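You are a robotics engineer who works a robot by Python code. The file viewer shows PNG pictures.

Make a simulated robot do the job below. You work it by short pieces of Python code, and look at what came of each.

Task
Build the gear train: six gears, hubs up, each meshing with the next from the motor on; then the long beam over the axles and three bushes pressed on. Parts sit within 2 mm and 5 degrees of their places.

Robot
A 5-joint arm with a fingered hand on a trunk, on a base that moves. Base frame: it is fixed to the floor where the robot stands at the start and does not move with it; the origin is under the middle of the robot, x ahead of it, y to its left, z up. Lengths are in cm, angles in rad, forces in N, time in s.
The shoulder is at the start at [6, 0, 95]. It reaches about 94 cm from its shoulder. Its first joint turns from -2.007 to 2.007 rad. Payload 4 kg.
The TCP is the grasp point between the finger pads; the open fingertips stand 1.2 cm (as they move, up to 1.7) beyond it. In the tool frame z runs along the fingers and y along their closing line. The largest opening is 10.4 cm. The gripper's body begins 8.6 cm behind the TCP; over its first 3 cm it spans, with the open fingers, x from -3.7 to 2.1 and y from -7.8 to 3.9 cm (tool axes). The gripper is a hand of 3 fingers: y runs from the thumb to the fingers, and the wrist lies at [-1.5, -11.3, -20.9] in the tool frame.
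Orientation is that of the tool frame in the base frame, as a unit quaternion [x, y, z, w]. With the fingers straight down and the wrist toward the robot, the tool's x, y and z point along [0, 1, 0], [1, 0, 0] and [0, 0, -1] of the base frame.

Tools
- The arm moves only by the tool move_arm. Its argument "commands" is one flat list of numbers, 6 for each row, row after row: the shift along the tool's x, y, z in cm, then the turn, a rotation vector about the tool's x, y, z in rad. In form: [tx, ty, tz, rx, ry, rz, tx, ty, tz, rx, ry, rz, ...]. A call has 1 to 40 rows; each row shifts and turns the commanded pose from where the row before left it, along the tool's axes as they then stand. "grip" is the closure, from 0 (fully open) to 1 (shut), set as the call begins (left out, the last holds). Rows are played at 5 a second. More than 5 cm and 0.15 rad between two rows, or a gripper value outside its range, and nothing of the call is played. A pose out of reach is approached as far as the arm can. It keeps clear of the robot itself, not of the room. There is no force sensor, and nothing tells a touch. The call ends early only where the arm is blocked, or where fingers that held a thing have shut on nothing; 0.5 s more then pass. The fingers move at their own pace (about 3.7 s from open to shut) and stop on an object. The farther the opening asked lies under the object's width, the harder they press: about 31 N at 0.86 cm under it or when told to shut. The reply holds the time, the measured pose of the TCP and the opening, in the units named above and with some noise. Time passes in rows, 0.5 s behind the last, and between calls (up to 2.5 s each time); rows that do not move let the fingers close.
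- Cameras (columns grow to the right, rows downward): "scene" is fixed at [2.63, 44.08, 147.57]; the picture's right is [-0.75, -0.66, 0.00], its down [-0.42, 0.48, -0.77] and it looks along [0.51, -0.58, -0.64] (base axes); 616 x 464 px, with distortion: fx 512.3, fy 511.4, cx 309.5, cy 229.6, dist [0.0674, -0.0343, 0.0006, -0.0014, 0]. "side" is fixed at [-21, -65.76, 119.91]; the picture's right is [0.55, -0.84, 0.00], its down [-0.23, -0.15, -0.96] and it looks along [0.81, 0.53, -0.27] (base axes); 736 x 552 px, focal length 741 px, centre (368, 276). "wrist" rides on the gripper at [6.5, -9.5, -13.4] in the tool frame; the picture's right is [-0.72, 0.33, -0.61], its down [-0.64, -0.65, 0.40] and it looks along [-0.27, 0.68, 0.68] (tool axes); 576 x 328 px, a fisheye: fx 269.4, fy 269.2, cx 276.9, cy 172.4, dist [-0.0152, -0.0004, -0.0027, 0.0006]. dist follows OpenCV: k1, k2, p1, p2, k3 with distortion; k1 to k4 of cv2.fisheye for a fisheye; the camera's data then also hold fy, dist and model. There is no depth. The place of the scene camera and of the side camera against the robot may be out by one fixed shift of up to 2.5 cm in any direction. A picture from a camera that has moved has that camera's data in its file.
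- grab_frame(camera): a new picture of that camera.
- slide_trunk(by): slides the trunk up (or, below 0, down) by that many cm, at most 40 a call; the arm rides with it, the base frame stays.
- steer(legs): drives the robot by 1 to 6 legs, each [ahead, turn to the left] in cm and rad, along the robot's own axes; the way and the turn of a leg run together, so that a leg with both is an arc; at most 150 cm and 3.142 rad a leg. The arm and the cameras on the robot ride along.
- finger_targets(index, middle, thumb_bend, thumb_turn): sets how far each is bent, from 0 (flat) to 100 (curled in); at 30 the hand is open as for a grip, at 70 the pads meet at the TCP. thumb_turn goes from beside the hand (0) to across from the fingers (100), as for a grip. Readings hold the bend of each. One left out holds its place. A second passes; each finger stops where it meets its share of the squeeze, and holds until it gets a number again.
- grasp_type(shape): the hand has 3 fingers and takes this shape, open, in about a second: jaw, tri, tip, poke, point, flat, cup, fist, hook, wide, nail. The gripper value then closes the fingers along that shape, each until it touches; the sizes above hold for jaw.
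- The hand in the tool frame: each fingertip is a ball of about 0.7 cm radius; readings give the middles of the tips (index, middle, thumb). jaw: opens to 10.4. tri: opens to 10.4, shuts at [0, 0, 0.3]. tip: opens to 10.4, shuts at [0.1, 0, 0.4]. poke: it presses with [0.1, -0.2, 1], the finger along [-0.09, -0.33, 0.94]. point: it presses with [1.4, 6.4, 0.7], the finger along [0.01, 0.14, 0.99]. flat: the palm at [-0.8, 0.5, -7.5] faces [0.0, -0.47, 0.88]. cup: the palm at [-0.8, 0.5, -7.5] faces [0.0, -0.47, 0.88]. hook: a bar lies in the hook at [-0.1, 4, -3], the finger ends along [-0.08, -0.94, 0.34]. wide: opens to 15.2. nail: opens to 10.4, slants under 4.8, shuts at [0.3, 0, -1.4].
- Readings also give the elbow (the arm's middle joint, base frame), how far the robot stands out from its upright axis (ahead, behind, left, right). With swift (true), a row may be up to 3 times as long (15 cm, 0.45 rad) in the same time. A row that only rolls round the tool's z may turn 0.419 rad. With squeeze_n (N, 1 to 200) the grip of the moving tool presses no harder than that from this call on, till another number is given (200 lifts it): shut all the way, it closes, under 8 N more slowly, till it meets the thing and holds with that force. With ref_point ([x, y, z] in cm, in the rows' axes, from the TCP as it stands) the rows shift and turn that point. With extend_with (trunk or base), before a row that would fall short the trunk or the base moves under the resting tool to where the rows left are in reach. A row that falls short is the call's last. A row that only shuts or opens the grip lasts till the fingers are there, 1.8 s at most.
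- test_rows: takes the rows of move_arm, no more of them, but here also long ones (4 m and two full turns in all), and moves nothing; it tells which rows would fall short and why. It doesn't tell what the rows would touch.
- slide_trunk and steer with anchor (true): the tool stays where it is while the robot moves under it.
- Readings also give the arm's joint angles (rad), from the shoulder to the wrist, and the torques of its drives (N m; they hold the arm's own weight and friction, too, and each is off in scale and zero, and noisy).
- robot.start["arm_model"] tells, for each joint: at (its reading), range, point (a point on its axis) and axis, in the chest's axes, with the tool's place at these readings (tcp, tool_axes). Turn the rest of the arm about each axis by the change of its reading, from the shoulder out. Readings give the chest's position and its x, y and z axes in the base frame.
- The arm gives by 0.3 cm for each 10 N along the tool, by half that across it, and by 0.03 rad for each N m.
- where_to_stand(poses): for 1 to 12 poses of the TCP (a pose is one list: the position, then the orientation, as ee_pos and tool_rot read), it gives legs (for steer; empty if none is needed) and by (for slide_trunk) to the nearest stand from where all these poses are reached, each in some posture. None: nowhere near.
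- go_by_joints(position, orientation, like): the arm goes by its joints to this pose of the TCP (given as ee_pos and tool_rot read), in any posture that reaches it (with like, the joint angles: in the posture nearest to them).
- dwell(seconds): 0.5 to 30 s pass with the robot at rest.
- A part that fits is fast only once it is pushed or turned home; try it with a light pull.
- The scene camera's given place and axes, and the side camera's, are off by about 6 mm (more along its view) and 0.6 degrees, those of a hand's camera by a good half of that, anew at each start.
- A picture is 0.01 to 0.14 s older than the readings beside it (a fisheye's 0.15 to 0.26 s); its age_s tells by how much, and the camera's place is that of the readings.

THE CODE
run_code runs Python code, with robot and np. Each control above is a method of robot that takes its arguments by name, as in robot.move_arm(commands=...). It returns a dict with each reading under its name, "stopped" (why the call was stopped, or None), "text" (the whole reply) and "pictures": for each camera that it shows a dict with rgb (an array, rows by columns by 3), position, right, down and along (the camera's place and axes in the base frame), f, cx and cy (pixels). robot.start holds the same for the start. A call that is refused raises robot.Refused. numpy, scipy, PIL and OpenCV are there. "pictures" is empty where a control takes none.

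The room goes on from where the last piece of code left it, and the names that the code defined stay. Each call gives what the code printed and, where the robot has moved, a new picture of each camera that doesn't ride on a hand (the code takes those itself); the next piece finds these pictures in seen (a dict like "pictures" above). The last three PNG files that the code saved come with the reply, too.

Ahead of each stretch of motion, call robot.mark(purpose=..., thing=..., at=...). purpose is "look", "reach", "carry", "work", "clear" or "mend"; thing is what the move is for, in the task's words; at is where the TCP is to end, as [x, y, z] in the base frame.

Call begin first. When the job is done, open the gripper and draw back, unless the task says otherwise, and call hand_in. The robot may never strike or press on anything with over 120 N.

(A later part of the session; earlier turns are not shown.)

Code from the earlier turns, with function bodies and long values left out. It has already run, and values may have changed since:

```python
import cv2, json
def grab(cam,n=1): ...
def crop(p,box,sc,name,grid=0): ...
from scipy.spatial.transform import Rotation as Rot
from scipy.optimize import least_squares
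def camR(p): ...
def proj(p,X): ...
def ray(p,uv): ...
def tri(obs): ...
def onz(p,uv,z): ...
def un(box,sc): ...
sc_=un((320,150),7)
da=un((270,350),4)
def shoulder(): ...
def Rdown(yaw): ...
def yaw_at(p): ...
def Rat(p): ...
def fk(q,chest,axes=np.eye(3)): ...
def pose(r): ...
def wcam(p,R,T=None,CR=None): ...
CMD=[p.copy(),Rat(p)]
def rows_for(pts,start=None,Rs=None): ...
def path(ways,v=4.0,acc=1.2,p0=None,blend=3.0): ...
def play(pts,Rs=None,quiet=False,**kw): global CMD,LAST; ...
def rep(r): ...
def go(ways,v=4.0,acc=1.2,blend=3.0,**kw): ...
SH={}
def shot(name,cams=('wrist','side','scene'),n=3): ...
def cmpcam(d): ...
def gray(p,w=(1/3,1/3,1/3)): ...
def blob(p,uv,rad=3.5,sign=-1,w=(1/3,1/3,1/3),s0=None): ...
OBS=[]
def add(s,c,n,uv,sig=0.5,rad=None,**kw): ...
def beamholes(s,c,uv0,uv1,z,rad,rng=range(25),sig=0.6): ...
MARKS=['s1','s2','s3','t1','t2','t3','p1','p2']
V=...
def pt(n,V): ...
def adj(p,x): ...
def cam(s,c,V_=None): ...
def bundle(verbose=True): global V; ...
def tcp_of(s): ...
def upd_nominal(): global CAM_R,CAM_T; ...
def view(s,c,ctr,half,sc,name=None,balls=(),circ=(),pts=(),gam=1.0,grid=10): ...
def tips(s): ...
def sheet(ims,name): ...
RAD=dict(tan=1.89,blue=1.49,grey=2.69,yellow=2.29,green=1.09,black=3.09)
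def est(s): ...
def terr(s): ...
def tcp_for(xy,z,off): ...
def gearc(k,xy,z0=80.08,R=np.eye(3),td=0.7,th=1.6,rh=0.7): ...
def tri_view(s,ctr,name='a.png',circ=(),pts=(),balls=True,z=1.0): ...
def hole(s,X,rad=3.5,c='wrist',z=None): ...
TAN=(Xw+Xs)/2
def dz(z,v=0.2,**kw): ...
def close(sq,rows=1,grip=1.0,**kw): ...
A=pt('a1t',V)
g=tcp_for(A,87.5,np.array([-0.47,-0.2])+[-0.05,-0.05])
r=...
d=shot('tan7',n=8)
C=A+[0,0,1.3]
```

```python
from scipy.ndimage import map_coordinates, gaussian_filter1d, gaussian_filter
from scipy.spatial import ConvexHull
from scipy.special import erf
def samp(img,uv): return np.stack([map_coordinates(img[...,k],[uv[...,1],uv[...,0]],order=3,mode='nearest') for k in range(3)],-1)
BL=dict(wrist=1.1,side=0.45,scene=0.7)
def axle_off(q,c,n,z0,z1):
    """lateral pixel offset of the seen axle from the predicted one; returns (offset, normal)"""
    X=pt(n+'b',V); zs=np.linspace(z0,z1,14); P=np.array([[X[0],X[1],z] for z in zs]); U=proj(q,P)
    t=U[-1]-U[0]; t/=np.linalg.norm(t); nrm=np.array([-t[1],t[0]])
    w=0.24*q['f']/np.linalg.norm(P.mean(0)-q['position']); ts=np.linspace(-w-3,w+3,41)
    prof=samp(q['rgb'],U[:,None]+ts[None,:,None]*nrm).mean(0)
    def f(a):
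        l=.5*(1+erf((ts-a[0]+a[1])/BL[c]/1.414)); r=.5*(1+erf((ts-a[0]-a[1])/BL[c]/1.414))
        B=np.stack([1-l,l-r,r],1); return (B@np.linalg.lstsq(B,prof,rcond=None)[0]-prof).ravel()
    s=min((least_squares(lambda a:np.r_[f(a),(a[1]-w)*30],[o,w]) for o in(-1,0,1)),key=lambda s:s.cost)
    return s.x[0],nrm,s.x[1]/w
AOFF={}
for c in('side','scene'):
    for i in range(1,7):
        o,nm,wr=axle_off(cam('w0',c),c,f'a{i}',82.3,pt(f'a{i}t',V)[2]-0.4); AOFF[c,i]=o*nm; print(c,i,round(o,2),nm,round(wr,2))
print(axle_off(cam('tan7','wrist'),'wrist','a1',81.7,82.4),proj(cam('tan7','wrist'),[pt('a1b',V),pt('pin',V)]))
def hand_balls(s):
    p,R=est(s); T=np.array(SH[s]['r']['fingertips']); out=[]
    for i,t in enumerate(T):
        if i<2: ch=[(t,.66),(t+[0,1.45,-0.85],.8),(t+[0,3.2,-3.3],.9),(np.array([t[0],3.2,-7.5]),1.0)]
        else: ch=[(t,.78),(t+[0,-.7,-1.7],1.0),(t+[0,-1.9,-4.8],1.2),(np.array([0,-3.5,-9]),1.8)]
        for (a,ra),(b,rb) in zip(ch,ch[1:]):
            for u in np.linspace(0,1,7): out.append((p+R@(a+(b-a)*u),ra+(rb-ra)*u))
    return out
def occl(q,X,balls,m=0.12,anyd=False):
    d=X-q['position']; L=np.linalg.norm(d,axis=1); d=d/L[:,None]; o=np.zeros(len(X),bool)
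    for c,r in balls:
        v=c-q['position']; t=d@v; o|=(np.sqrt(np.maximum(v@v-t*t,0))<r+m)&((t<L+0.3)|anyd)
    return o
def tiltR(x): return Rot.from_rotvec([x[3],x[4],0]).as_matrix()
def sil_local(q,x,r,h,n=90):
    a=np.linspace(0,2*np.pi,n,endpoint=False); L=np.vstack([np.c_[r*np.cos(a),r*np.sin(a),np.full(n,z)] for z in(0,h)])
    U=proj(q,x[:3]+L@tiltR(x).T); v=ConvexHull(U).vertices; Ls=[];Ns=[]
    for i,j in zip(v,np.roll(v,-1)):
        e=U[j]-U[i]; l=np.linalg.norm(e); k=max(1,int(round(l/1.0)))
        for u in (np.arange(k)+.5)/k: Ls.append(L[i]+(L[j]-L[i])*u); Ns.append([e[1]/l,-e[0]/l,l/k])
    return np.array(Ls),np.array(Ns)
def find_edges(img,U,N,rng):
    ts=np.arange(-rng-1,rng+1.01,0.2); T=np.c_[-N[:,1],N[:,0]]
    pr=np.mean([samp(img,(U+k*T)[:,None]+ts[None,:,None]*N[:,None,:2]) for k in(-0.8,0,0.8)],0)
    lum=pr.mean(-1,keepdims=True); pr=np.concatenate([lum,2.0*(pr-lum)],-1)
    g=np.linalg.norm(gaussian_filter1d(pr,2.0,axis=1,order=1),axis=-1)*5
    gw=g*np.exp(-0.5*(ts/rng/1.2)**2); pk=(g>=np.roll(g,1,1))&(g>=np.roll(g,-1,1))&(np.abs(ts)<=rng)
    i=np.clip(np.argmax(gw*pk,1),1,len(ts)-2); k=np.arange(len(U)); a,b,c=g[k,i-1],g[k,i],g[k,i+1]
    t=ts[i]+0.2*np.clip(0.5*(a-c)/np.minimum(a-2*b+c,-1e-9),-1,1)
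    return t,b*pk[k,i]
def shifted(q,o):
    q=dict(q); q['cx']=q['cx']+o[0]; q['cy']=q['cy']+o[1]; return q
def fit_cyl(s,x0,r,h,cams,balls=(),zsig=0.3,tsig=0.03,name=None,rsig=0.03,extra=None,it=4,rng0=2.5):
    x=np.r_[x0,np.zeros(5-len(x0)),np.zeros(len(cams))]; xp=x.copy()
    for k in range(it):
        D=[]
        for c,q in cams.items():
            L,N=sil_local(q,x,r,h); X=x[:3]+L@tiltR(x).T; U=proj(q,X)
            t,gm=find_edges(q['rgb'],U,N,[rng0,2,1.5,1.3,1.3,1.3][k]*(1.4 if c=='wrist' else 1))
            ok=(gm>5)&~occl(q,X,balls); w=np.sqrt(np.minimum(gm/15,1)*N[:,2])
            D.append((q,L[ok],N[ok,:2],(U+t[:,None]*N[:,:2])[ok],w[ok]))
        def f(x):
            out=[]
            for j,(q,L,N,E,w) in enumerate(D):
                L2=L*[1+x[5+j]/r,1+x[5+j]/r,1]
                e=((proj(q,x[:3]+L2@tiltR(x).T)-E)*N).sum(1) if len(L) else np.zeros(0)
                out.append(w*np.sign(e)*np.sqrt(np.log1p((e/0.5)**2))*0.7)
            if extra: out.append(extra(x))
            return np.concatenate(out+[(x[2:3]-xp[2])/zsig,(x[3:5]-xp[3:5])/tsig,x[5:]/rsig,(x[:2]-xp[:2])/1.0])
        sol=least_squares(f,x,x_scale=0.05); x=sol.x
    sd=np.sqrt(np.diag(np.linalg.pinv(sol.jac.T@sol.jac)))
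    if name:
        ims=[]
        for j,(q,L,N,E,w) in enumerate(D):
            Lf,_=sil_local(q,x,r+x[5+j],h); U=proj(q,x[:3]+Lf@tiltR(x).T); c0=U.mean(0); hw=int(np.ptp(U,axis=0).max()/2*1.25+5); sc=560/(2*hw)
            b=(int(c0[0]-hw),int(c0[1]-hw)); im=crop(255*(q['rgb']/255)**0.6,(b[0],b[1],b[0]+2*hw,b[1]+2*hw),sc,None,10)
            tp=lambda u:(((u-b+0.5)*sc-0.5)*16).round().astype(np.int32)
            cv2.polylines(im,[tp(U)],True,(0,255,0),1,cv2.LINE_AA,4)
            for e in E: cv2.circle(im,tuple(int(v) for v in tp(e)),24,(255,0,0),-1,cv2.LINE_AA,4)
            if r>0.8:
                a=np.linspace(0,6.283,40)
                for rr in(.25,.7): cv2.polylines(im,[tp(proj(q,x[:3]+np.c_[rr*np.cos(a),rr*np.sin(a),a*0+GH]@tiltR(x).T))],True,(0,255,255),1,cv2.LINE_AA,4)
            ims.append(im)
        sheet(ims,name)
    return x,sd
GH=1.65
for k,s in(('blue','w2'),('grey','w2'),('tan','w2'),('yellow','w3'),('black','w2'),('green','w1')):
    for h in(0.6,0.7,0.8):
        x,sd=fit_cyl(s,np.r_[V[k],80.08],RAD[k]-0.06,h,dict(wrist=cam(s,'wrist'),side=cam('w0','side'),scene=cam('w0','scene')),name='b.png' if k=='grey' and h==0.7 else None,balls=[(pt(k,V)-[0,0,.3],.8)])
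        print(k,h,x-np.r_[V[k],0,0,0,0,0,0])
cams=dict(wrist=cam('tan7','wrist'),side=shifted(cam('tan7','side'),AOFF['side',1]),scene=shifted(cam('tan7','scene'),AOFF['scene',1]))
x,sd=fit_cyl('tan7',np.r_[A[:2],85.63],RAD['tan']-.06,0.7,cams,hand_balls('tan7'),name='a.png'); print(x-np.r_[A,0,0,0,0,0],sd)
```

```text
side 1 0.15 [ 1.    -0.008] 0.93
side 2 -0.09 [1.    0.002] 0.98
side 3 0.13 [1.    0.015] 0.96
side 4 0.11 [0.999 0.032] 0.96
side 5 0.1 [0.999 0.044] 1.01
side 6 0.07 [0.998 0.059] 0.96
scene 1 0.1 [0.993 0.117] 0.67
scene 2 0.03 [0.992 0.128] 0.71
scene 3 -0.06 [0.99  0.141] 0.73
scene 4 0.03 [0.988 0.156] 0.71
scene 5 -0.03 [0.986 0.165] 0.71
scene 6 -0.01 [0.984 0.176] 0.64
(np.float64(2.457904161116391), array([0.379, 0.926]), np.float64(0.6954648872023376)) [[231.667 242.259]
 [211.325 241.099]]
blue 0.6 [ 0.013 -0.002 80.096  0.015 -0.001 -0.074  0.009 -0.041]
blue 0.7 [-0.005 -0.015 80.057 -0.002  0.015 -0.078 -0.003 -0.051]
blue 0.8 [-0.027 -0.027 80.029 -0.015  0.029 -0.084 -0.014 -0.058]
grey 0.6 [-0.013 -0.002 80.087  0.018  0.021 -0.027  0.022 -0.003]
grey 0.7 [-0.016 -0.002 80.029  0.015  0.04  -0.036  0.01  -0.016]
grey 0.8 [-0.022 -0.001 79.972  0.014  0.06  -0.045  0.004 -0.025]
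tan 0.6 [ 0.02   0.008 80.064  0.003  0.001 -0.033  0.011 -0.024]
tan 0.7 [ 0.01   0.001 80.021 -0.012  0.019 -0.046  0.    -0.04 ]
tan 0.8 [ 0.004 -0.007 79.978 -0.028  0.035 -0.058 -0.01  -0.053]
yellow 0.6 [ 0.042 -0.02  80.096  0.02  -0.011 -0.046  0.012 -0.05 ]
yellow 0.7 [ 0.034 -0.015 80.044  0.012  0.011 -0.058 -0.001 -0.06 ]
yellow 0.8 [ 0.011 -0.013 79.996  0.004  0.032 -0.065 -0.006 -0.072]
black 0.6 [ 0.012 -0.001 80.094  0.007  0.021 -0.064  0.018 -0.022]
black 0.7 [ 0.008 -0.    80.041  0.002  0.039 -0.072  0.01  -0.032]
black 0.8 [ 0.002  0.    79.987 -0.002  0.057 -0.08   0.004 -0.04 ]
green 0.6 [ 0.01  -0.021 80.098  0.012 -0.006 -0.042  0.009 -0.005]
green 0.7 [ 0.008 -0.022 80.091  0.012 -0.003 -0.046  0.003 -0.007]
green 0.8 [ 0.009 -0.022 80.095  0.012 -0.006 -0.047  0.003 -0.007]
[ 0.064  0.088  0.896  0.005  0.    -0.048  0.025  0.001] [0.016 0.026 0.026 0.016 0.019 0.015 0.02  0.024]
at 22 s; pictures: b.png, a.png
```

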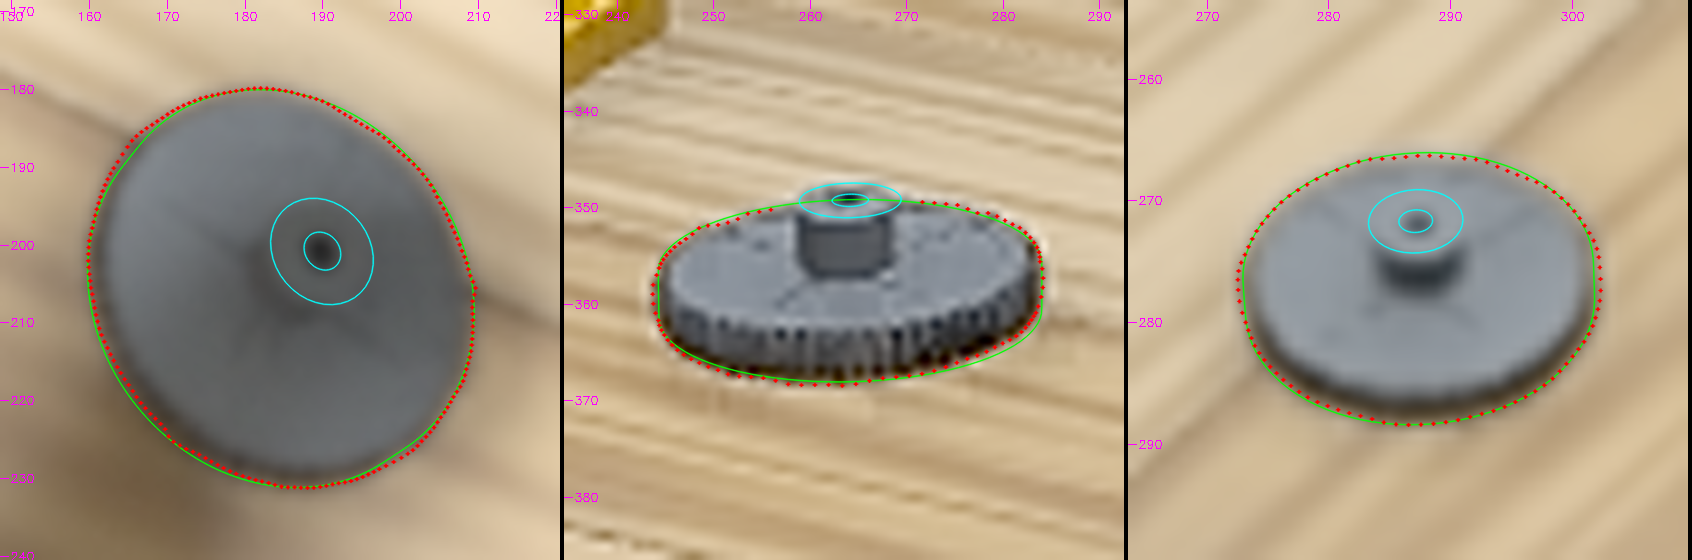

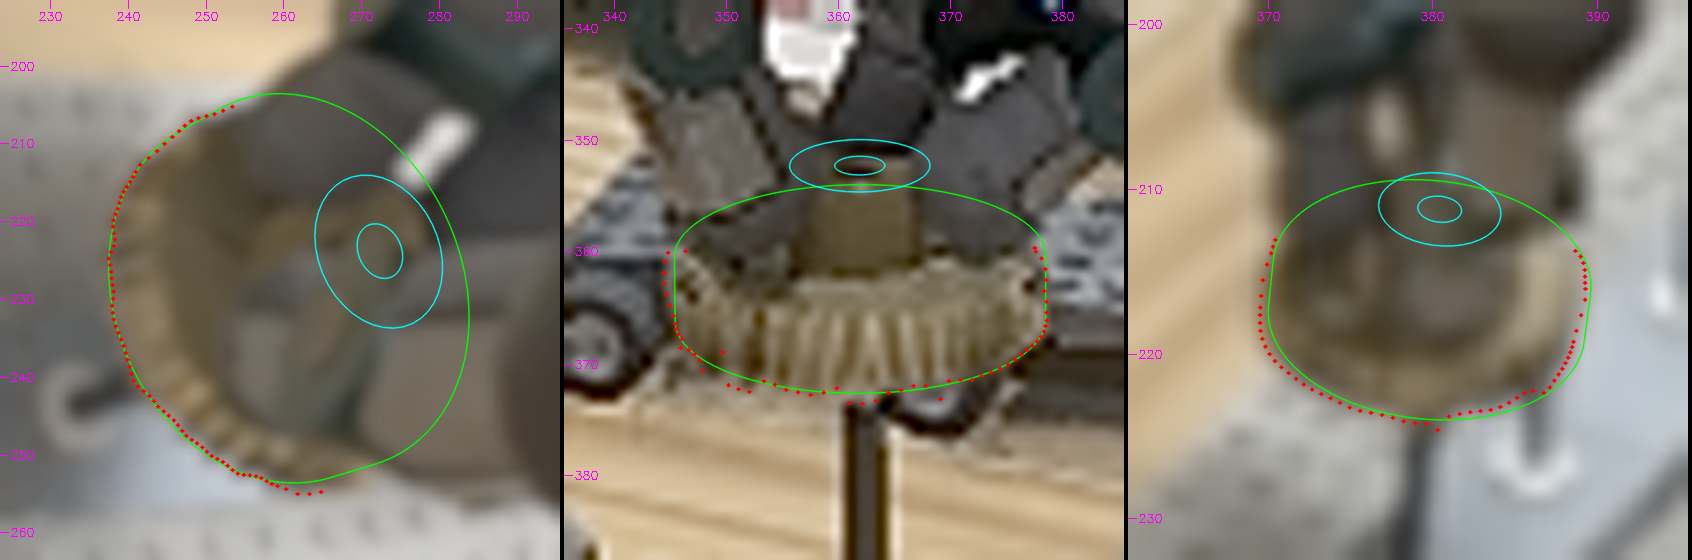

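```python
def washer(q,n,show=None):
    """pixel offset of the seen washer + axle foot from the predicted one (template fit)"""
    X=pt(n+'b',V); u=proj(q,X)[0]; a=np.linspace(0,2*np.pi,40,endpoint=False); circ=lambda r,z:np.c_[X[0]+r*np.cos(a),X[1]+r*np.sin(a),a*0+z]
    k=8; hw=18; b=np.floor(u)-hw
    def mask(P):
        U=proj(q,P); U=U[ConvexHull(U).vertices]; m=np.zeros((2*hw*k,2*hw*k),np.uint8)
        cv2.fillConvexPoly(m,(((U-b+.5)*k-.5)*16).round().astype(np.int32),1,8,4); return m.astype(float)
    ax=mask(np.vstack([circ(.22,X[2]),circ(.22,X[2]+2.4)])); wa=mask(circ(.5,X[2]))*(1-ax)
    ax,wa=[gaussian_filter(m,1.1*k) for m in(ax,wa)]
    rad=0.5*q['f']/np.linalg.norm(X-q['position'])+1.5; g=gray(q); best=None
    ys,xs=np.mgrid[-10:11,-10:11]; m=np.hypot(xs,ys)<rad; U=u+np.c_[xs[m],ys[m]]
    T=[map_coordinates(t,[(U[:,1]-b[1]+.5)*k-.5,(U[:,0]-b[0]+.5)*k-.5],order=1) for t in(ax,wa)]
    B=np.c_[T[0],T[1],np.ones(len(U)),U-u]; Pi=np.linalg.pinv(B)
    def f(o):
        z=map_coordinates(g,[U[:,1]+o[1],U[:,0]+o[0]],order=1); return (B@(Pi@z)-z)/z.std()
    best=min((least_squares(f,[i,j],diff_step=None) for i in(-2,0.1,2) for j in(-2,0.1,2)),key=lambda s:s.cost+100*(np.abs(s.x).max()>5))
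    return best.x,np.sqrt(2*best.cost/len(U))
for i in range(1,7): print(i,washer(cam('w1','wrist'),f'a{i}'))
q=cam('tan7','wrist'); o,e=washer(q,'a1'); print(o,e)
u4=un((100,100),4)
add('tan7','wrist','a1b',proj(q,pt('a1b',V))[0]+o,0.25)
add('tan7','wrist','pin',u4(453,572),0.4,3.5,sign=1,w=(0,.5,.5))
add('tan7','wrist','p2',u4(1130,608),0.5); add('tan7','wrist','s3',u4(1152,611),0.5)
add('tan7','wrist','p3',u4(164,423),0.4); add('tan7','wrist','p4',u4(194,784),0.4)
add('w0','scene','p3',sc_(153,725),0.5); add('w0','scene','p4',sc_(381,829),0.5)
add('w0','side','p4',da(80,241),0.6)
for k in('p3','p4'): MARKS.append(k); V[k]=onz(q,[o[3] for o in OBS if o[2]==k][0],80.25)[:2]
for s in('tan0','tan2','tan3','tan5'):
    q=cam(s,'wrist')
    for i in range(25):
        u=proj(q,pt(f'h{i}',V))[0]
        if 12<u[0]<560 and 8<u[1]<318 and np.hypot(u[0]-277,u[1]-172)<275: add(s,'wrist',f'h{i}',u,0.7,3.5)
    for k in('t1','t2','t3'):
        u=proj(q,pt(k,V))[0]
        if 30<u[0] and 8<u[1]: add(s,'wrist',k,u,0.4,4)
bundle(2)
A=pt('a1t',V)
def refresh_aoff():
    for c in('side','scene'):
        for i in range(1,7):
            o,nm,wr=axle_off(cam('w0',c),c,f'a{i}',82.3,pt(f'a{i}t',V)[2]-0.4); AOFF[c,i]=o*nm
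refresh_aoff()
cams=dict(wrist=cam('tan7','wrist'),side=shifted(cam('tan7','side'),AOFF['side',1]),scene=shifted(cam('tan7','scene'),AOFF['scene',1]))
cams['wrist']=shifted(cams['wrist'],washer(cams['wrist'],'a1')[0])
for use in(('side','scene'),('wrist','side'),('wrist','side','scene')):
    x,sd=fit_cyl('tan7',np.r_[A[:2],85.7],RAD['tan']-.07,0.6,{c:cams[c] for c in use},hand_balls('tan7'),name='a.png'); print(use,x[:3]-A,x[3:],sd[:5])
```

```text
1 (array([-0.293,  0.025]), np.float64(0.13555326632718945))
2 (array([0.09 , 0.869]), np.float64(0.7023242898981917))
3 (array([-0.355,  0.869]), np.float64(0.4796181725525232))
4 (array([ 0.299, -0.17 ]), np.float64(0.11536681705274794))
5 (array([ 0.434, -0.135]), np.float64(0.14214624324063527))
6 (array([ 0.548, -0.228]), np.float64(0.17990149721973764))
[2.286 1.283] 0.261059914614768
far tan2 wrist h0 [159.117 192.29 ] [160.286 195.923]
far tan2 wrist h1 [150.899 200.316] [152.014 204.147]
far tan2 wrist h2 [142.457 208.69 ] [143.729 212.444]
far tan2 wrist h3 [133.82  217.401] [134.96  221.032]
far tan2 wrist h4 [125.023 226.428] [126.366 230.526]
far tan2 wrist h5 [116.109 235.745] [117.719 239.842]
far tan2 wrist h6 [107.124 245.318] [108.773 249.048]
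far tan2 wrist h7 [ 98.121 255.108] [100.049 258.96 ]
far tan2 wrist h8 [ 89.155 265.068] [ 91.36  268.906]
far tan2 wrist h9 [ 80.282 275.147] [ 82.557 278.66 ]
far tan2 wrist h10 [ 71.56  285.292] [ 74.107 288.679]
far tan2 wrist h11 [ 63.044 295.445] [ 65.667 298.768]
far tan2 wrist h12 [ 54.785 305.549] [ 57.491 308.734]
far tan2 wrist h13 [ 46.83 315.55] [ 49.674 318.733]
far tan2 wrist t2 [92.643 39.773] [93.267 42.67 ]
far tan2 wrist t3 [163.975  18.766] [164.967   3.793]
far tan3 wrist h10 [ 70.109 288.093] [ 71.544 289.501]
far tan3 wrist h11 [ 61.356 298.593] [ 62.87  299.924]
far tan3 wrist h12 [ 52.889 309.025] [ 54.419 310.377]
far tan5 wrist h0 [161.35  189.809] [163.577 190.764]
far tan5 wrist h1 [152.81  198.091] [154.981 198.99 ]
far tan5 wrist h2 [144.018 206.757] [146.19  207.706]
far tan5 wrist h3 [135.005 215.793] [137.038 216.66 ]
far tan5 wrist h4 [125.811 225.18 ] [127.768 226.635]
far tan5 wrist h5 [116.482 234.887] [118.69  236.365]
far tan5 wrist h6 [107.072 244.877] [109.232 246.336]
far tan5 wrist h7 [ 97.641 255.105] [ 99.998 256.688]
far tan5 wrist h8 [ 88.251 265.518] [ 90.67  267.018]
far tan5 wrist h9 [ 78.969 276.058] [ 81.459 277.591]
far tan5 wrist h10 [ 69.859 286.662] [ 72.352 288.194]
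far tan5 wrist h11 [ 60.984 297.266] [ 63.534 298.802]
far tan5 wrist h12 [ 52.402 307.804] [ 54.947 309.454]
w0 scene 57 rms 0.16 []
w0 side 33 rms 0.21 []
w3 wrist 31 rms 0.1 []
w1 wrist 20 rms 0.2 []
w2 wrist 11 rms 0.23 []
w0 wrist 7 rms 0.34 [('green', [-1.1, -0.3])]
tan7 wrist 6 rms 0.16 []
tan0 wrist 27 rms 0.13 []
tan3 wrist 12 rms 0.16 []
tan5 wrist 2 rms 0.09 []
scene [ 0.196  1.509  0.015 -0.004 -0.001  0.006] +- [0.221 0.25  0.139 0.002 0.003 0.002]
side [-0.852  1.727  0.562 -0.001 -0.002 -0.006] +- [0.225 0.146 0.159 0.001 0.003 0.001]
mount [-0.108  0.227 -0.593  0.006  0.001 -0.003] +- [0.115 0.11  0.085 0.002 0.002 0.002]
shift [-0.616  0.507 -1.446] +- [0.465 0.412 0.425]
zt [79.997] +- [0.05]
h [1.73  1.032 0.818 1.462 3.923 4.829 2.453 0.271] +- [0.035 0.042 0.037 0.033 0.039 0.039 0.051 0.04 ]
ax [ 43.025 -22.366  -1.466] +- [0.103 0.131 0.003]
beam [56.723 21.684 -3.007] +- [0.108 0.154 0.003]
tan [51.358 14.084] +- [0.107 0.144]
blue [44.499  5.16 ] +- [0.093 0.132]
grey [48.953 -2.63 ] +- [0.097 0.143]
yellow [67.517 16.072] +- [0.129 0.183]
green [ 56.809 -43.322] +- [0.152 0.167]
black [65.166  4.13 ] +- [0.117 0.18 ]
bushL [76.311 15.017] +- [0.154 0.212]
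bushM [36.995 -8.479] +- [0.113 0.134]
bushR [ 54.577 -48.8  ] +- [0.163 0.163]
n_w3 [ 0.038  0.031  0.074  0.002 -0.002 -0.   ] +- [0.039 0.037 0.039 0.001 0.001 0.001]
n_w1 [ 0.11   0.024  0.038  0.001 -0.003 -0.   ] +- [0.061 0.041 0.042 0.001 0.002 0.001]
n_w2 [-0.024  0.04  -0.044 -0.     0.001  0.002] +- [0.041 0.04  0.043 0.001 0.001 0.001]
n_w0 [-0.018 -0.011 -0.036 -0.     0.002 -0.   ] +- [0.049 0.045 0.051 0.001 0.002 0.001]
n_tan7 [-0.079 -0.057  0.004 -0.001  0.001 -0.001] +- [0.049 0.044 0.045 0.001 0.001 0.001]
n_tan0 [-0.015  0.014 -0.015  0.     0.001 -0.   ] +- [0.035 0.034 0.036 0.001 0.001 0.001]
n_tan3 [ 0.021 -0.035 -0.003 -0.001 -0.    -0.   ] +- [0.038 0.037 0.037 0.001 0.001 0.001]
n_tan5 [-0.014 -0.005 -0.02  -0.     0.     0.   ] +- [0.043 0.042 0.046 0.001 0.001 0.001]
('side', 'scene') [0.134 0.147 0.837] [-0.    -0.001  0.03   0.   ] [0.034 0.031 0.031 0.018 0.021]
('wrist', 'side') [0.185 0.188 0.791] [-0.005  0.008 -0.013  0.03 ] [0.016 0.027 0.027 0.017 0.018]
('wrist', 'side', 'scene') [0.174 0.178 0.806] [-0.002  0.012  0.001  0.03  -0.011] [0.015 0.026 0.025 0.016 0.018]
at 22 s; pictures: a.png
```

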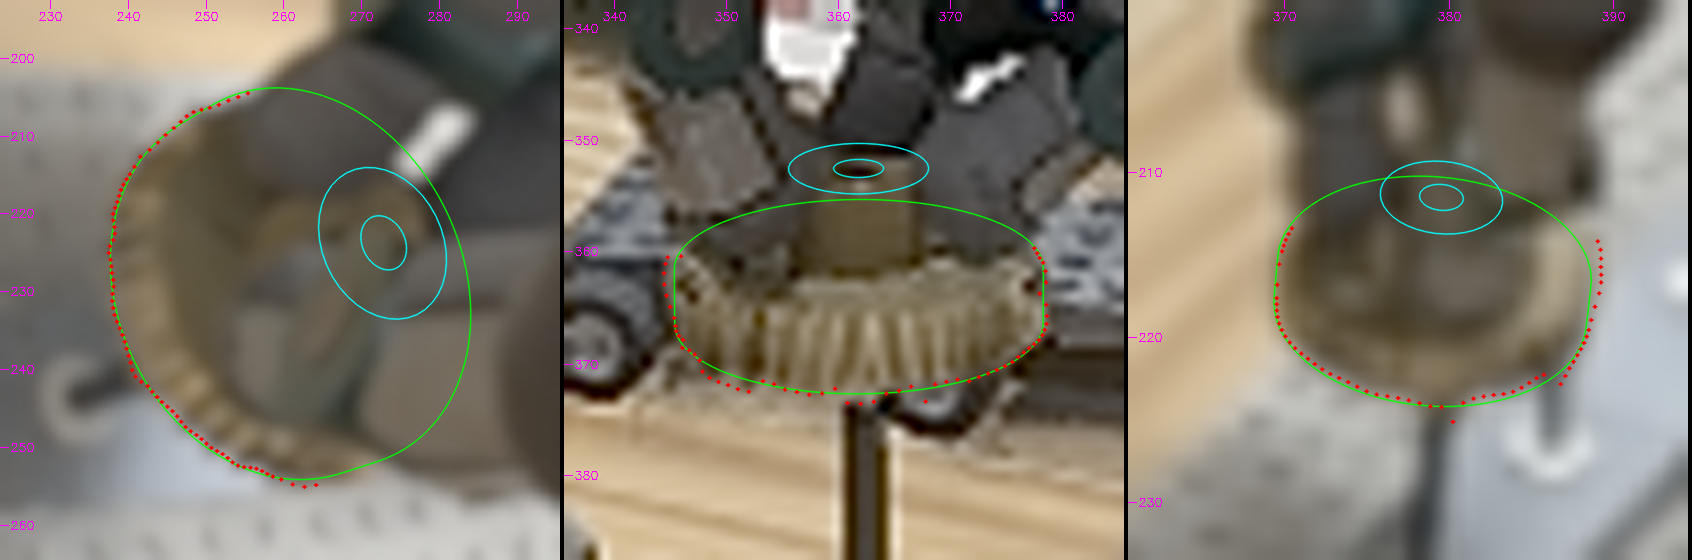

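```python
def nudge(dv,v=0.4,**kw):
    pts=path([CMD[0]+dv],v,max(v/1.5,0.15)); return play(pts+[pts[-1]],**kw)
def local_cams(s,i,wi=None):
    cams=dict(wrist=cam(s,'wrist'),side=shifted(cam(s,'side'),AOFF['side',i]),scene=shifted(cam(s,'scene'),AOFF['scene',i]))
    o,e=washer(cams['wrist'],f'a{wi or i}'); print('washer',o,round(e,2)); cams['wrist']=shifted(cams['wrist'],o); return cams
def meas_gear(s,k,i,x0=None,name='a.png'):
    A=pt(f'a{i}t',V); cams=local_cams(s,i); hb=hand_balls(s)
    if x0 is None: x0=np.r_[A[:2],CMD[0][2]-1.86]
    for use in(('wrist','side','scene'),('side','scene'),('wrist','side'),('wrist','side','scene')):
        x,sd=fit_cyl(s,x0,RAD[k]-.07,0.6,{c:cams[c] for c in use},hb,name=name); print(use,x[:3]-A,x[3:],sd[:3]); x0=x[:3]
    c=SH[s]['cmd']; print('in cmd tool frame',c[1].T@(x[:3]-c[0]))
    return x[:3]-A
r=nudge([-0.16,-0.17,-0.5])
d=shot('tan8',n=4); e=meas_gear('tan8','tan',1)
```

```text
t 23.5 cmd [ 43.315 -22.207  87.   ] meas-cmd [ 0.065  0.057 -0.05 ] rot [0.001 0.003 0.004] gap 0.57 stop None
   tips [[0.65, 0.45, 0.45], [-1.07, 0.7, 0.19], [0.03, -1.44, 0.22]] bend [70.0, 70.0, 65.0, 100.0] tq [-0.89, -8.44, -0.55, -7.29, 0.16, -0.61, 0.03] chest [0.03, 0.07, 94.89]
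washer [0.307 1.585] 0.22
('wrist', 'side', 'scene') [ 0.058 -0.041  0.289] [-0.002  0.024 -0.006  0.017  0.005] [0.016 0.027 0.025]
('side', 'scene') [ 0.038 -0.04   0.296] [-0.003  0.021  0.012  0.005] [0.036 0.033 0.032]
('wrist', 'side') [ 0.06  -0.032  0.294] [ 0.002  0.022 -0.008  0.019] [0.017 0.027 0.026]
('wrist', 'side', 'scene') [ 0.058 -0.041  0.289] [-0.002  0.025 -0.006  0.017  0.005] [0.016 0.027 0.025]
in cmd tool frame [-0.294 -0.087  1.885]
at 23 s; pictures: scene, side, a.png
```

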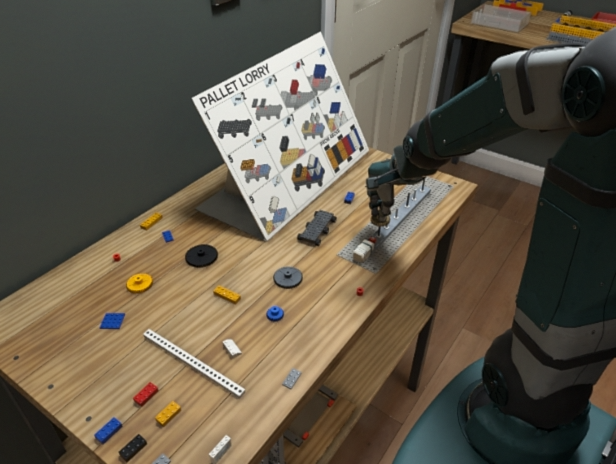

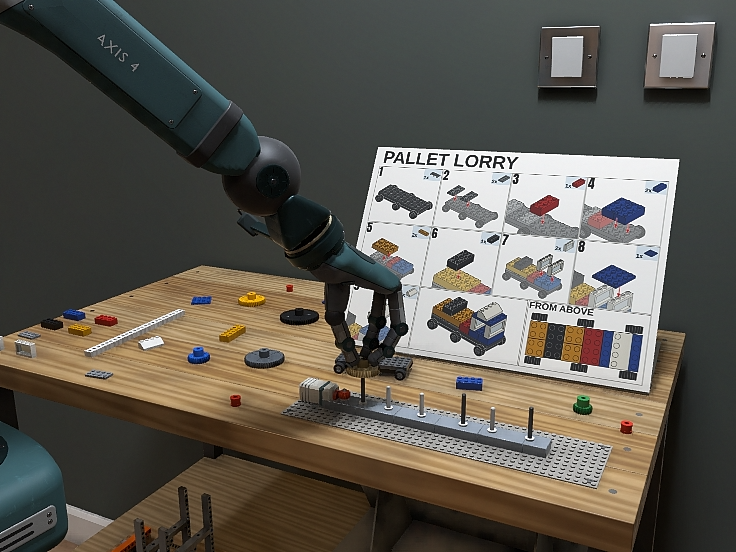

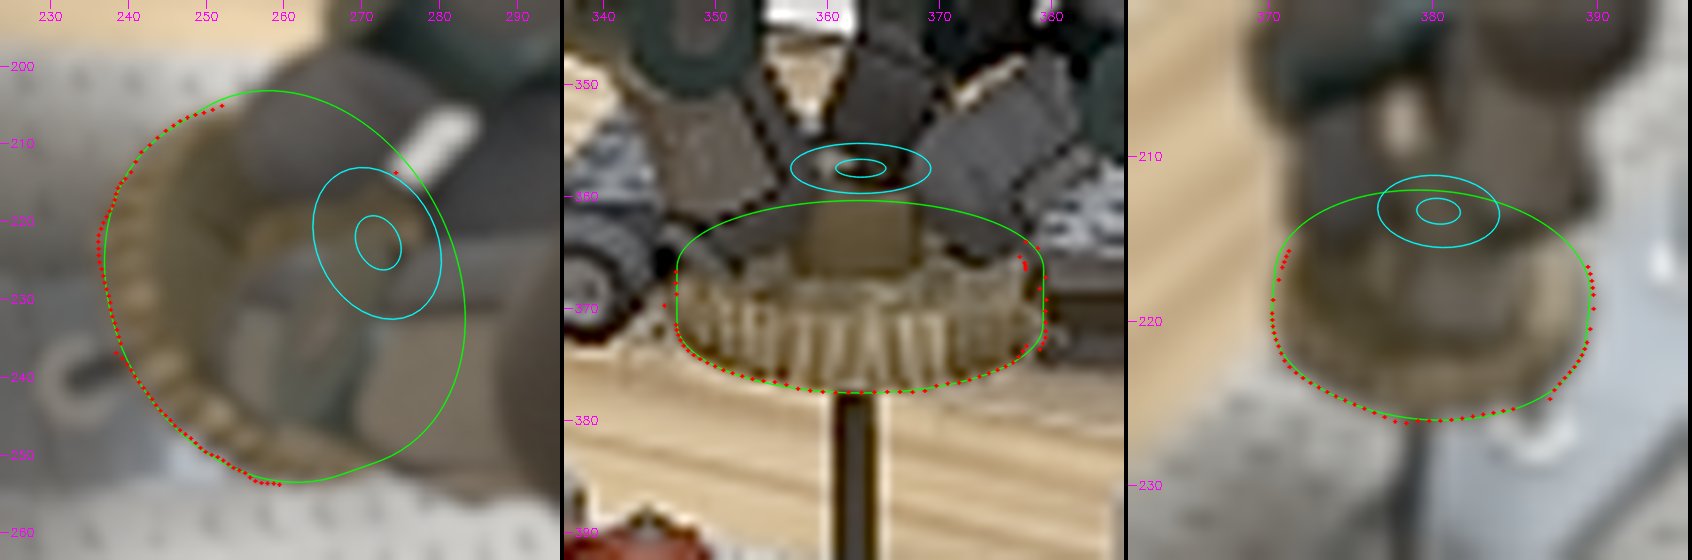

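```python
def enter(e,depth,v=0.2,**kw):
    p=CMD[0]+[-e[0],-e[1],-max(0,e[2]-0.2)]; pts=path([p],0.4,0.3)
    n=int(np.ceil((min(e[2],0.2)+depth)/v)); pts+=[p-[0,0,(min(e[2],0.2)+depth)*(j+1)/n] for j in range(n)]
    return play(pts+[pts[-1]],**kw)
r=enter(e,0.5)
d=shot('tan9',n=4); e=meas_gear('tan9','tan',1)
```

```text
t 24.9 cmd [ 43.257 -22.166  86.211] meas-cmd [0.013 0.076 0.259] rot [0.001 0.003 0.004] gap 0.6 stop None
   tips [[0.65, 0.45, 0.45], [-1.07, 0.7, 0.19], [0.03, -1.44, 0.22]] bend [70.0, 70.0, 65.0, 100.0] tq [-0.9, -8.94, -0.51, -6.76, 0.17, -0.55, 0.01] chest [0.02, 0.08, 94.89]
washer [0.076 1.243] 0.6
('wrist', 'side', 'scene') [ 0.016  0.007 -0.294] [ 0.015 -0.033 -0.044  0.031  0.014] [0.016 0.028 0.026]
('side', 'scene') [-0.06   0.059 -0.367] [ 0.006  0.006 -0.003 -0.004] [0.036 0.032 0.031]
('wrist', 'side') [ 0.018  0.01  -0.279] [ 0.025 -0.038 -0.035  0.028] [0.016 0.03  0.027]
('wrist', 'side', 'scene') [ 0.017  0.002 -0.293] [ 0.012 -0.034 -0.041  0.034  0.014] [0.016 0.029 0.026]
in cmd tool frame [-0.283 -0.074  1.677]
at 25 s; pictures: scene, side, a.png
```

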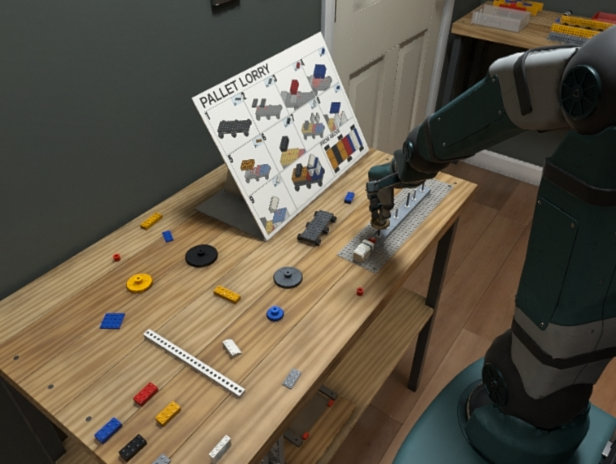

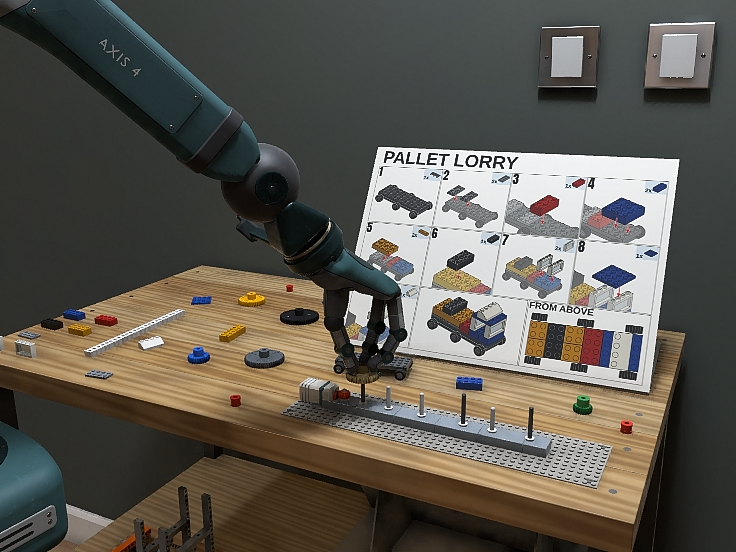

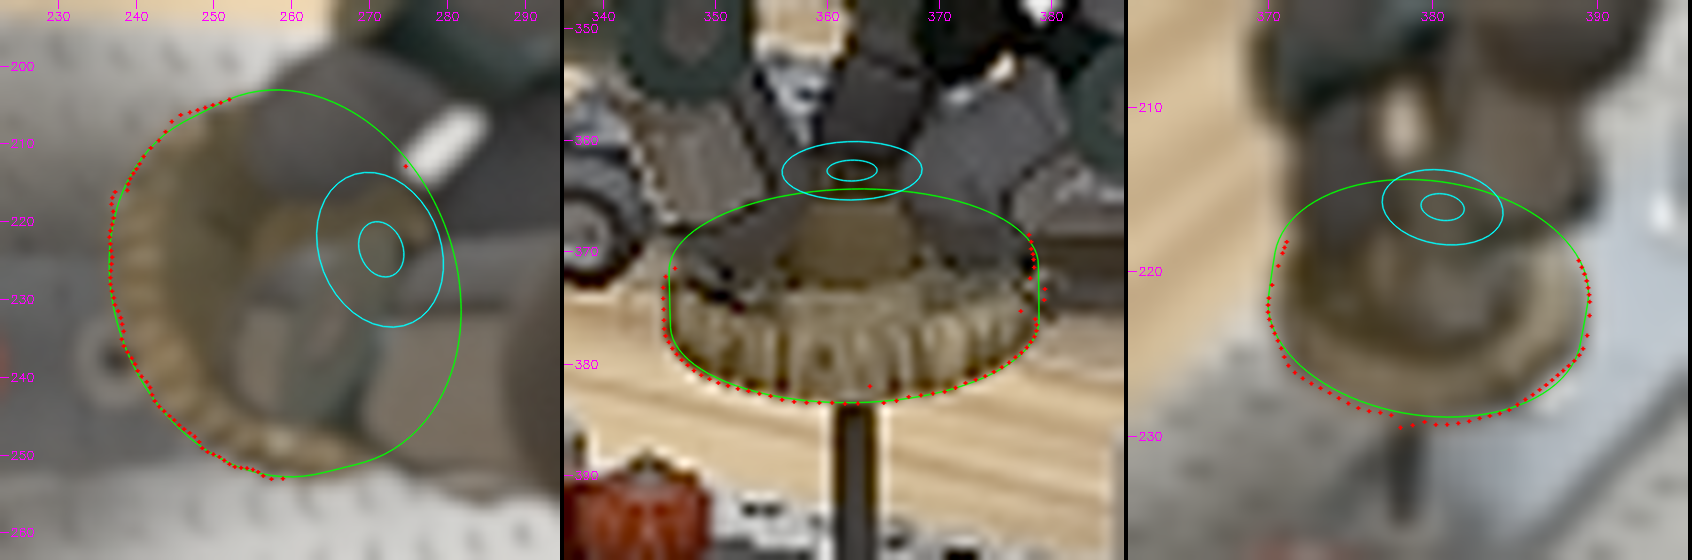

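```python
r=nudge([0,0,-0.8],v=0.3)
d=shot('tan10',n=2); e=meas_gear('tan10','tan',1)
if e[2]<-0.95:
    r=nudge([0,0,-1.2],v=0.4)
    d=shot('tan11',n=3); e=meas_gear('tan11','tan',1)
    tri_view('tan11',A-[0,0,2],'b.png',balls=False)
```

```text
t 26.4 cmd [ 43.257 -22.166  85.411] meas-cmd [-0.057  0.156  0.039] rot [0.001 0.003 0.004] gap 0.7 stop None
   tips [[0.6, 0.63, 0.38], [-1.09, 0.9, 0.26], [0.1, -1.45, 0.37]] bend [70.0, 69.0, 65.0, 100.0] tq [-0.94, -8.56, -0.71, -6.2, 0.2, -0.44, -0.01] chest [0.02, 0.08, 94.89]
washer [-4.619 -2.053] 0.48
('wrist', 'side', 'scene') [ 0.023 -0.004 -1.334] [-0.008 -0.03  -0.005  0.023 -0.001] [0.028 0.028 0.027]
('side', 'scene') [-0.003 -0.014 -1.328] [-0.008 -0.026  0.022 -0.   ] [0.032 0.028 0.027]
('wrist', 'side') [ 0.124  0.109 -1.447] [-0.016 -0.013  0.028  0.011] [0.031 0.03  0.026]
('wrist', 'side', 'scene') [ 0.024 -0.004 -1.336] [-0.008 -0.029 -0.004  0.022 -0.002] [0.027 0.028 0.027]
in cmd tool frame [-0.284 -0.065  1.921]
t 27.9 cmd [ 43.257 -22.166  84.211] meas-cmd [ 0.033 -0.074  0.059] rot [-0.002  0.004  0.004] gap 0.7 stop None
   tips [[0.6, 0.63, 0.38], [-1.1, 0.97, 0.26], [0.1, -1.45, 0.37]] bend [70.0, 69.0, 65.0, 100.0] tq [-1.25, -9.3, -0.56, -6.31, 0.16, -0.62, 0.03] chest [0.02, 0.08, 94.89]
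washer [3.891 0.031] 0.62
('wrist', 'side', 'scene') [-0.128  0.092 -2.544] [0.017 0.02  0.021 0.005 0.001] [0.015 0.026 0.021]
('side', 'scene') [ 0.025 -0.06  -2.561] [-0.014 -0.002  0.003  0.001] [0.034 0.029 0.028]
('wrist', 'side') [-0.133  0.087 -2.545] [0.015 0.02  0.02  0.003] [0.016 0.027 0.021]
('wrist', 'side', 'scene') [-0.128  0.092 -2.544] [0.017 0.021 0.021 0.005 0.001] [0.015 0.026 0.021]
in cmd tool frame [-0.286 -0.245  1.929]
at 28 s; pictures: scene, side, a.png, b.png
```

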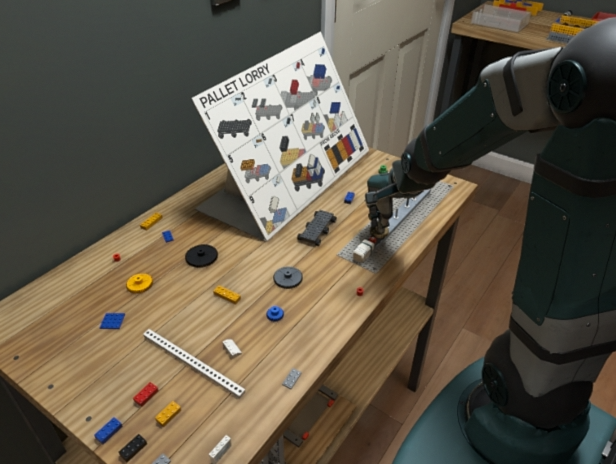

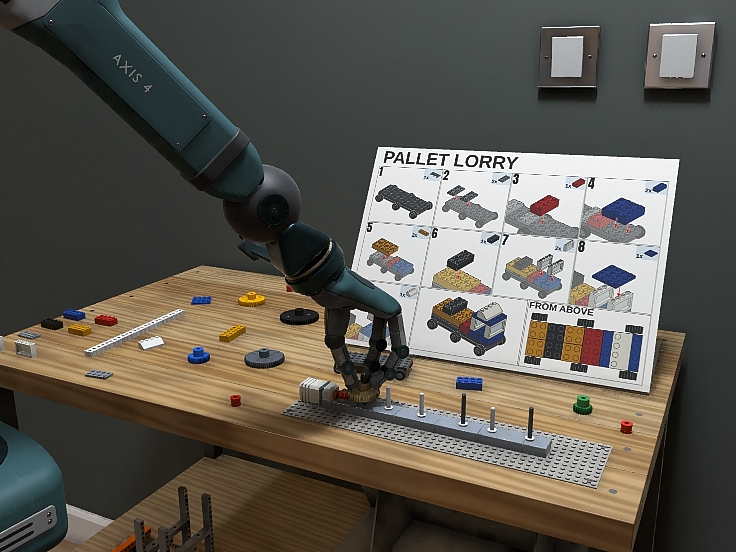

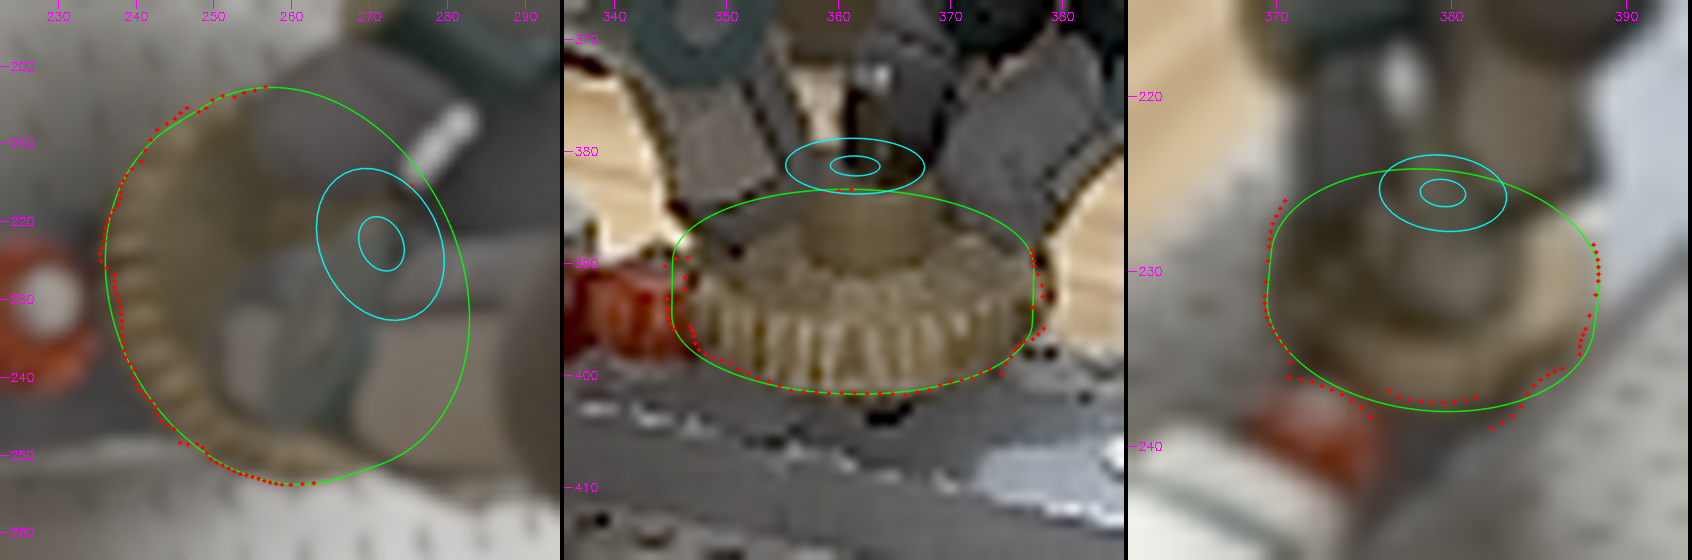

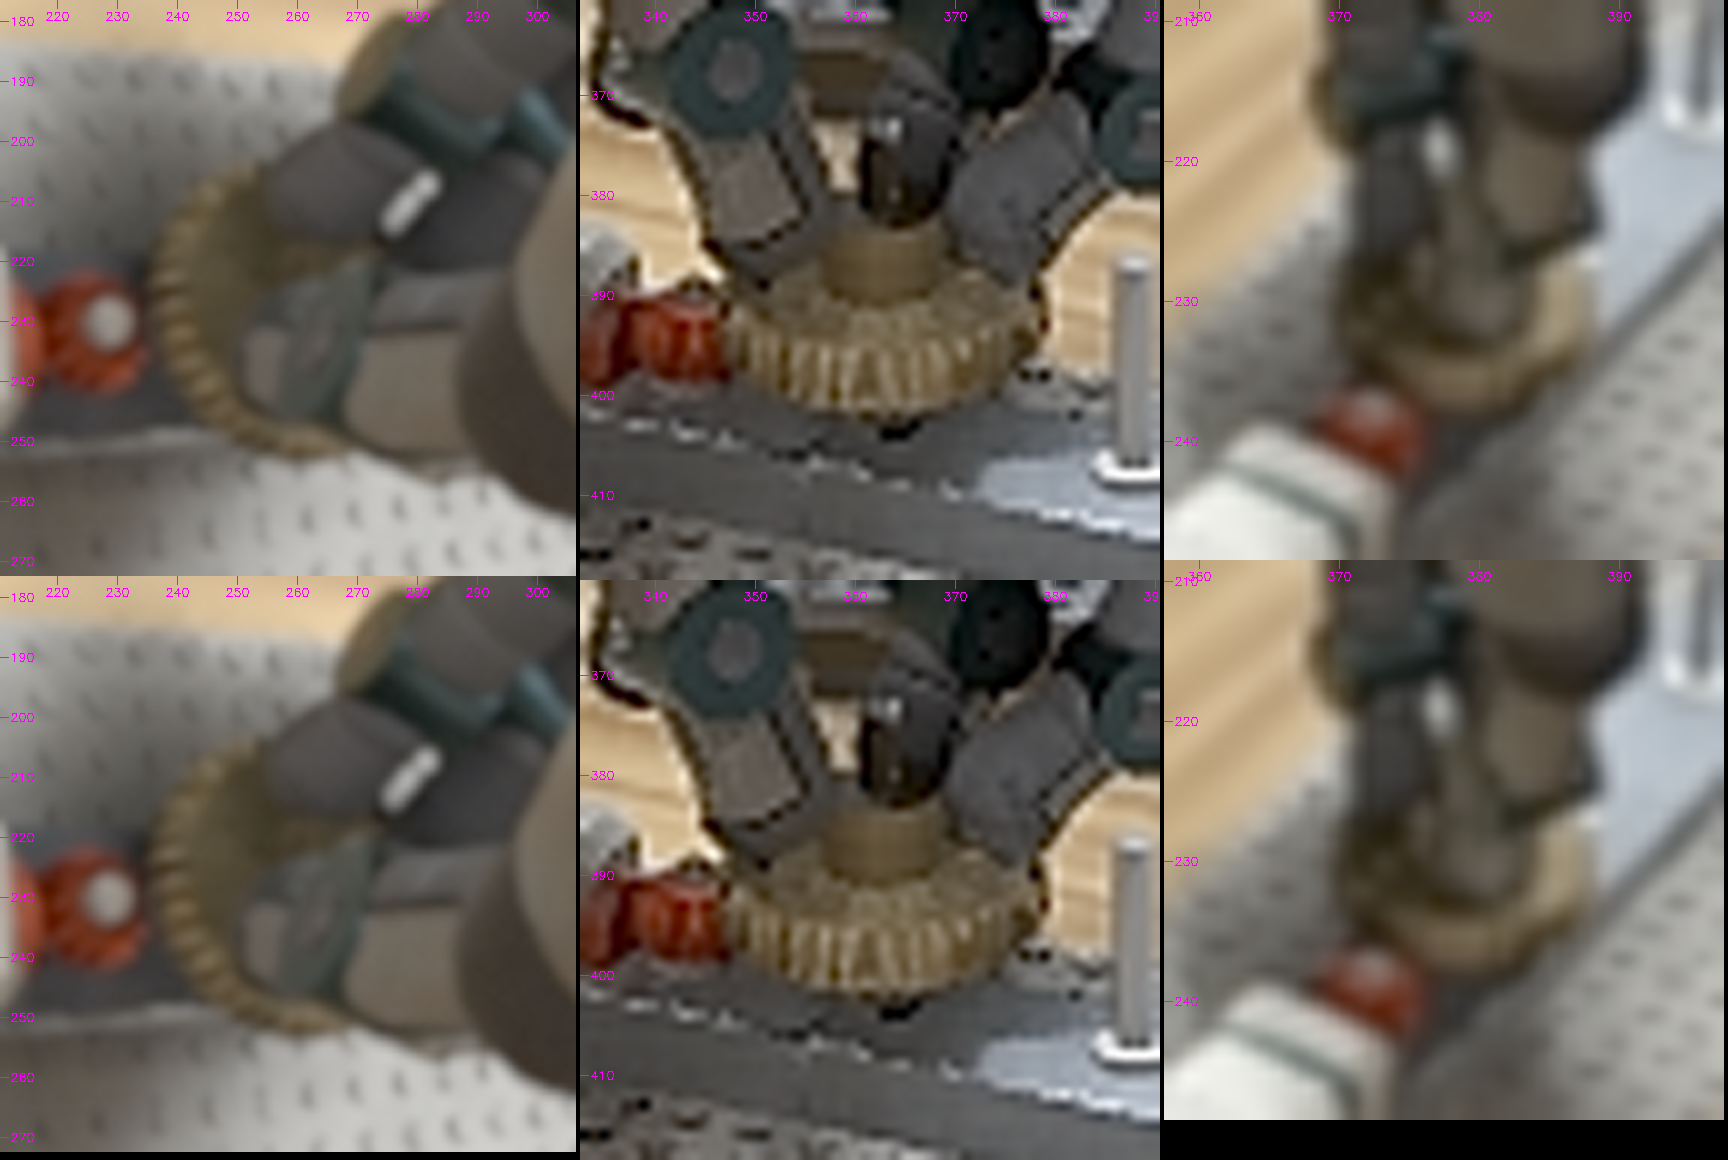

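```python
def seat_meas(s,k,i,z=None,name='a.png',hand=True):
    A=pt(f'a{i}b',V); cams=dict(side=shifted(cam(s,'side'),AOFF['side',i]),scene=shifted(cam(s,'scene'),AOFF['scene',i]))
    x0=np.r_[A[:2],CMD[0][2]-1.9 if z is None else z]
    x,sd=fit_cyl(s,x0,RAD[k]-.07,0.6,cams,hand_balls(s) if hand else (),name=name,extra=lambda x:(x[:2]-A[:2])/0.02)
    print('above washer',x[:3]-A,'tilt',x[3:5]); return x[2]-A[2]
r=nudge([0,0,-0.4],v=0.15)
d=shot('tan12',n=2); h=seat_meas('tan12','tan',1)
if h<0.6:
    r=nudge([0,0,-h],v=0.15)
    d=shot('tan13',n=3); h=seat_meas('tan13','tan',1)
tri_view(list(SH)[-1],A-[0,0,2.5],'b.png',circ=gearc('tan',A,81.46))
```

```text
t 29.1 cmd [ 43.257 -22.166  83.811] meas-cmd [ 0.053 -0.104  0.159] rot [-0.003  0.001  0.004] gap 0.7 stop None
   tips [[0.6, 0.63, 0.38], [-1.1, 0.97, 0.26], [0.1, -1.45, 0.37]] bend [70.0, 69.0, 65.0, 100.0] tq [-0.38, -8.87, -0.69, -5.99, 0.19, -0.32, -0.05] chest [0.03, 0.09, 94.89]
above washer [ 0.009 -0.011  0.424] tilt [ 0.006 -0.014]
t 30.6 cmd [ 43.257 -22.166  83.387] meas-cmd [-0.097  0.036  0.253] rot [-0.003  0.001  0.004] gap 0.59 stop None
   tips [[0.66, 0.63, 0.46], [-1.08, 0.98, 0.23], [-0.06, -1.38, 0.31]] bend [69.0, 70.0, 65.0, 100.0] tq [0.02, -8.3, -0.56, -5.39, 0.18, -0.08, -0.12] chest [0.04, 0.1, 94.89]
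above washer [ 0.005 -0.014  0.076] tilt [ 0.003 -0.005]
at 31 s; pictures: scene, side, a.png, b.png
```

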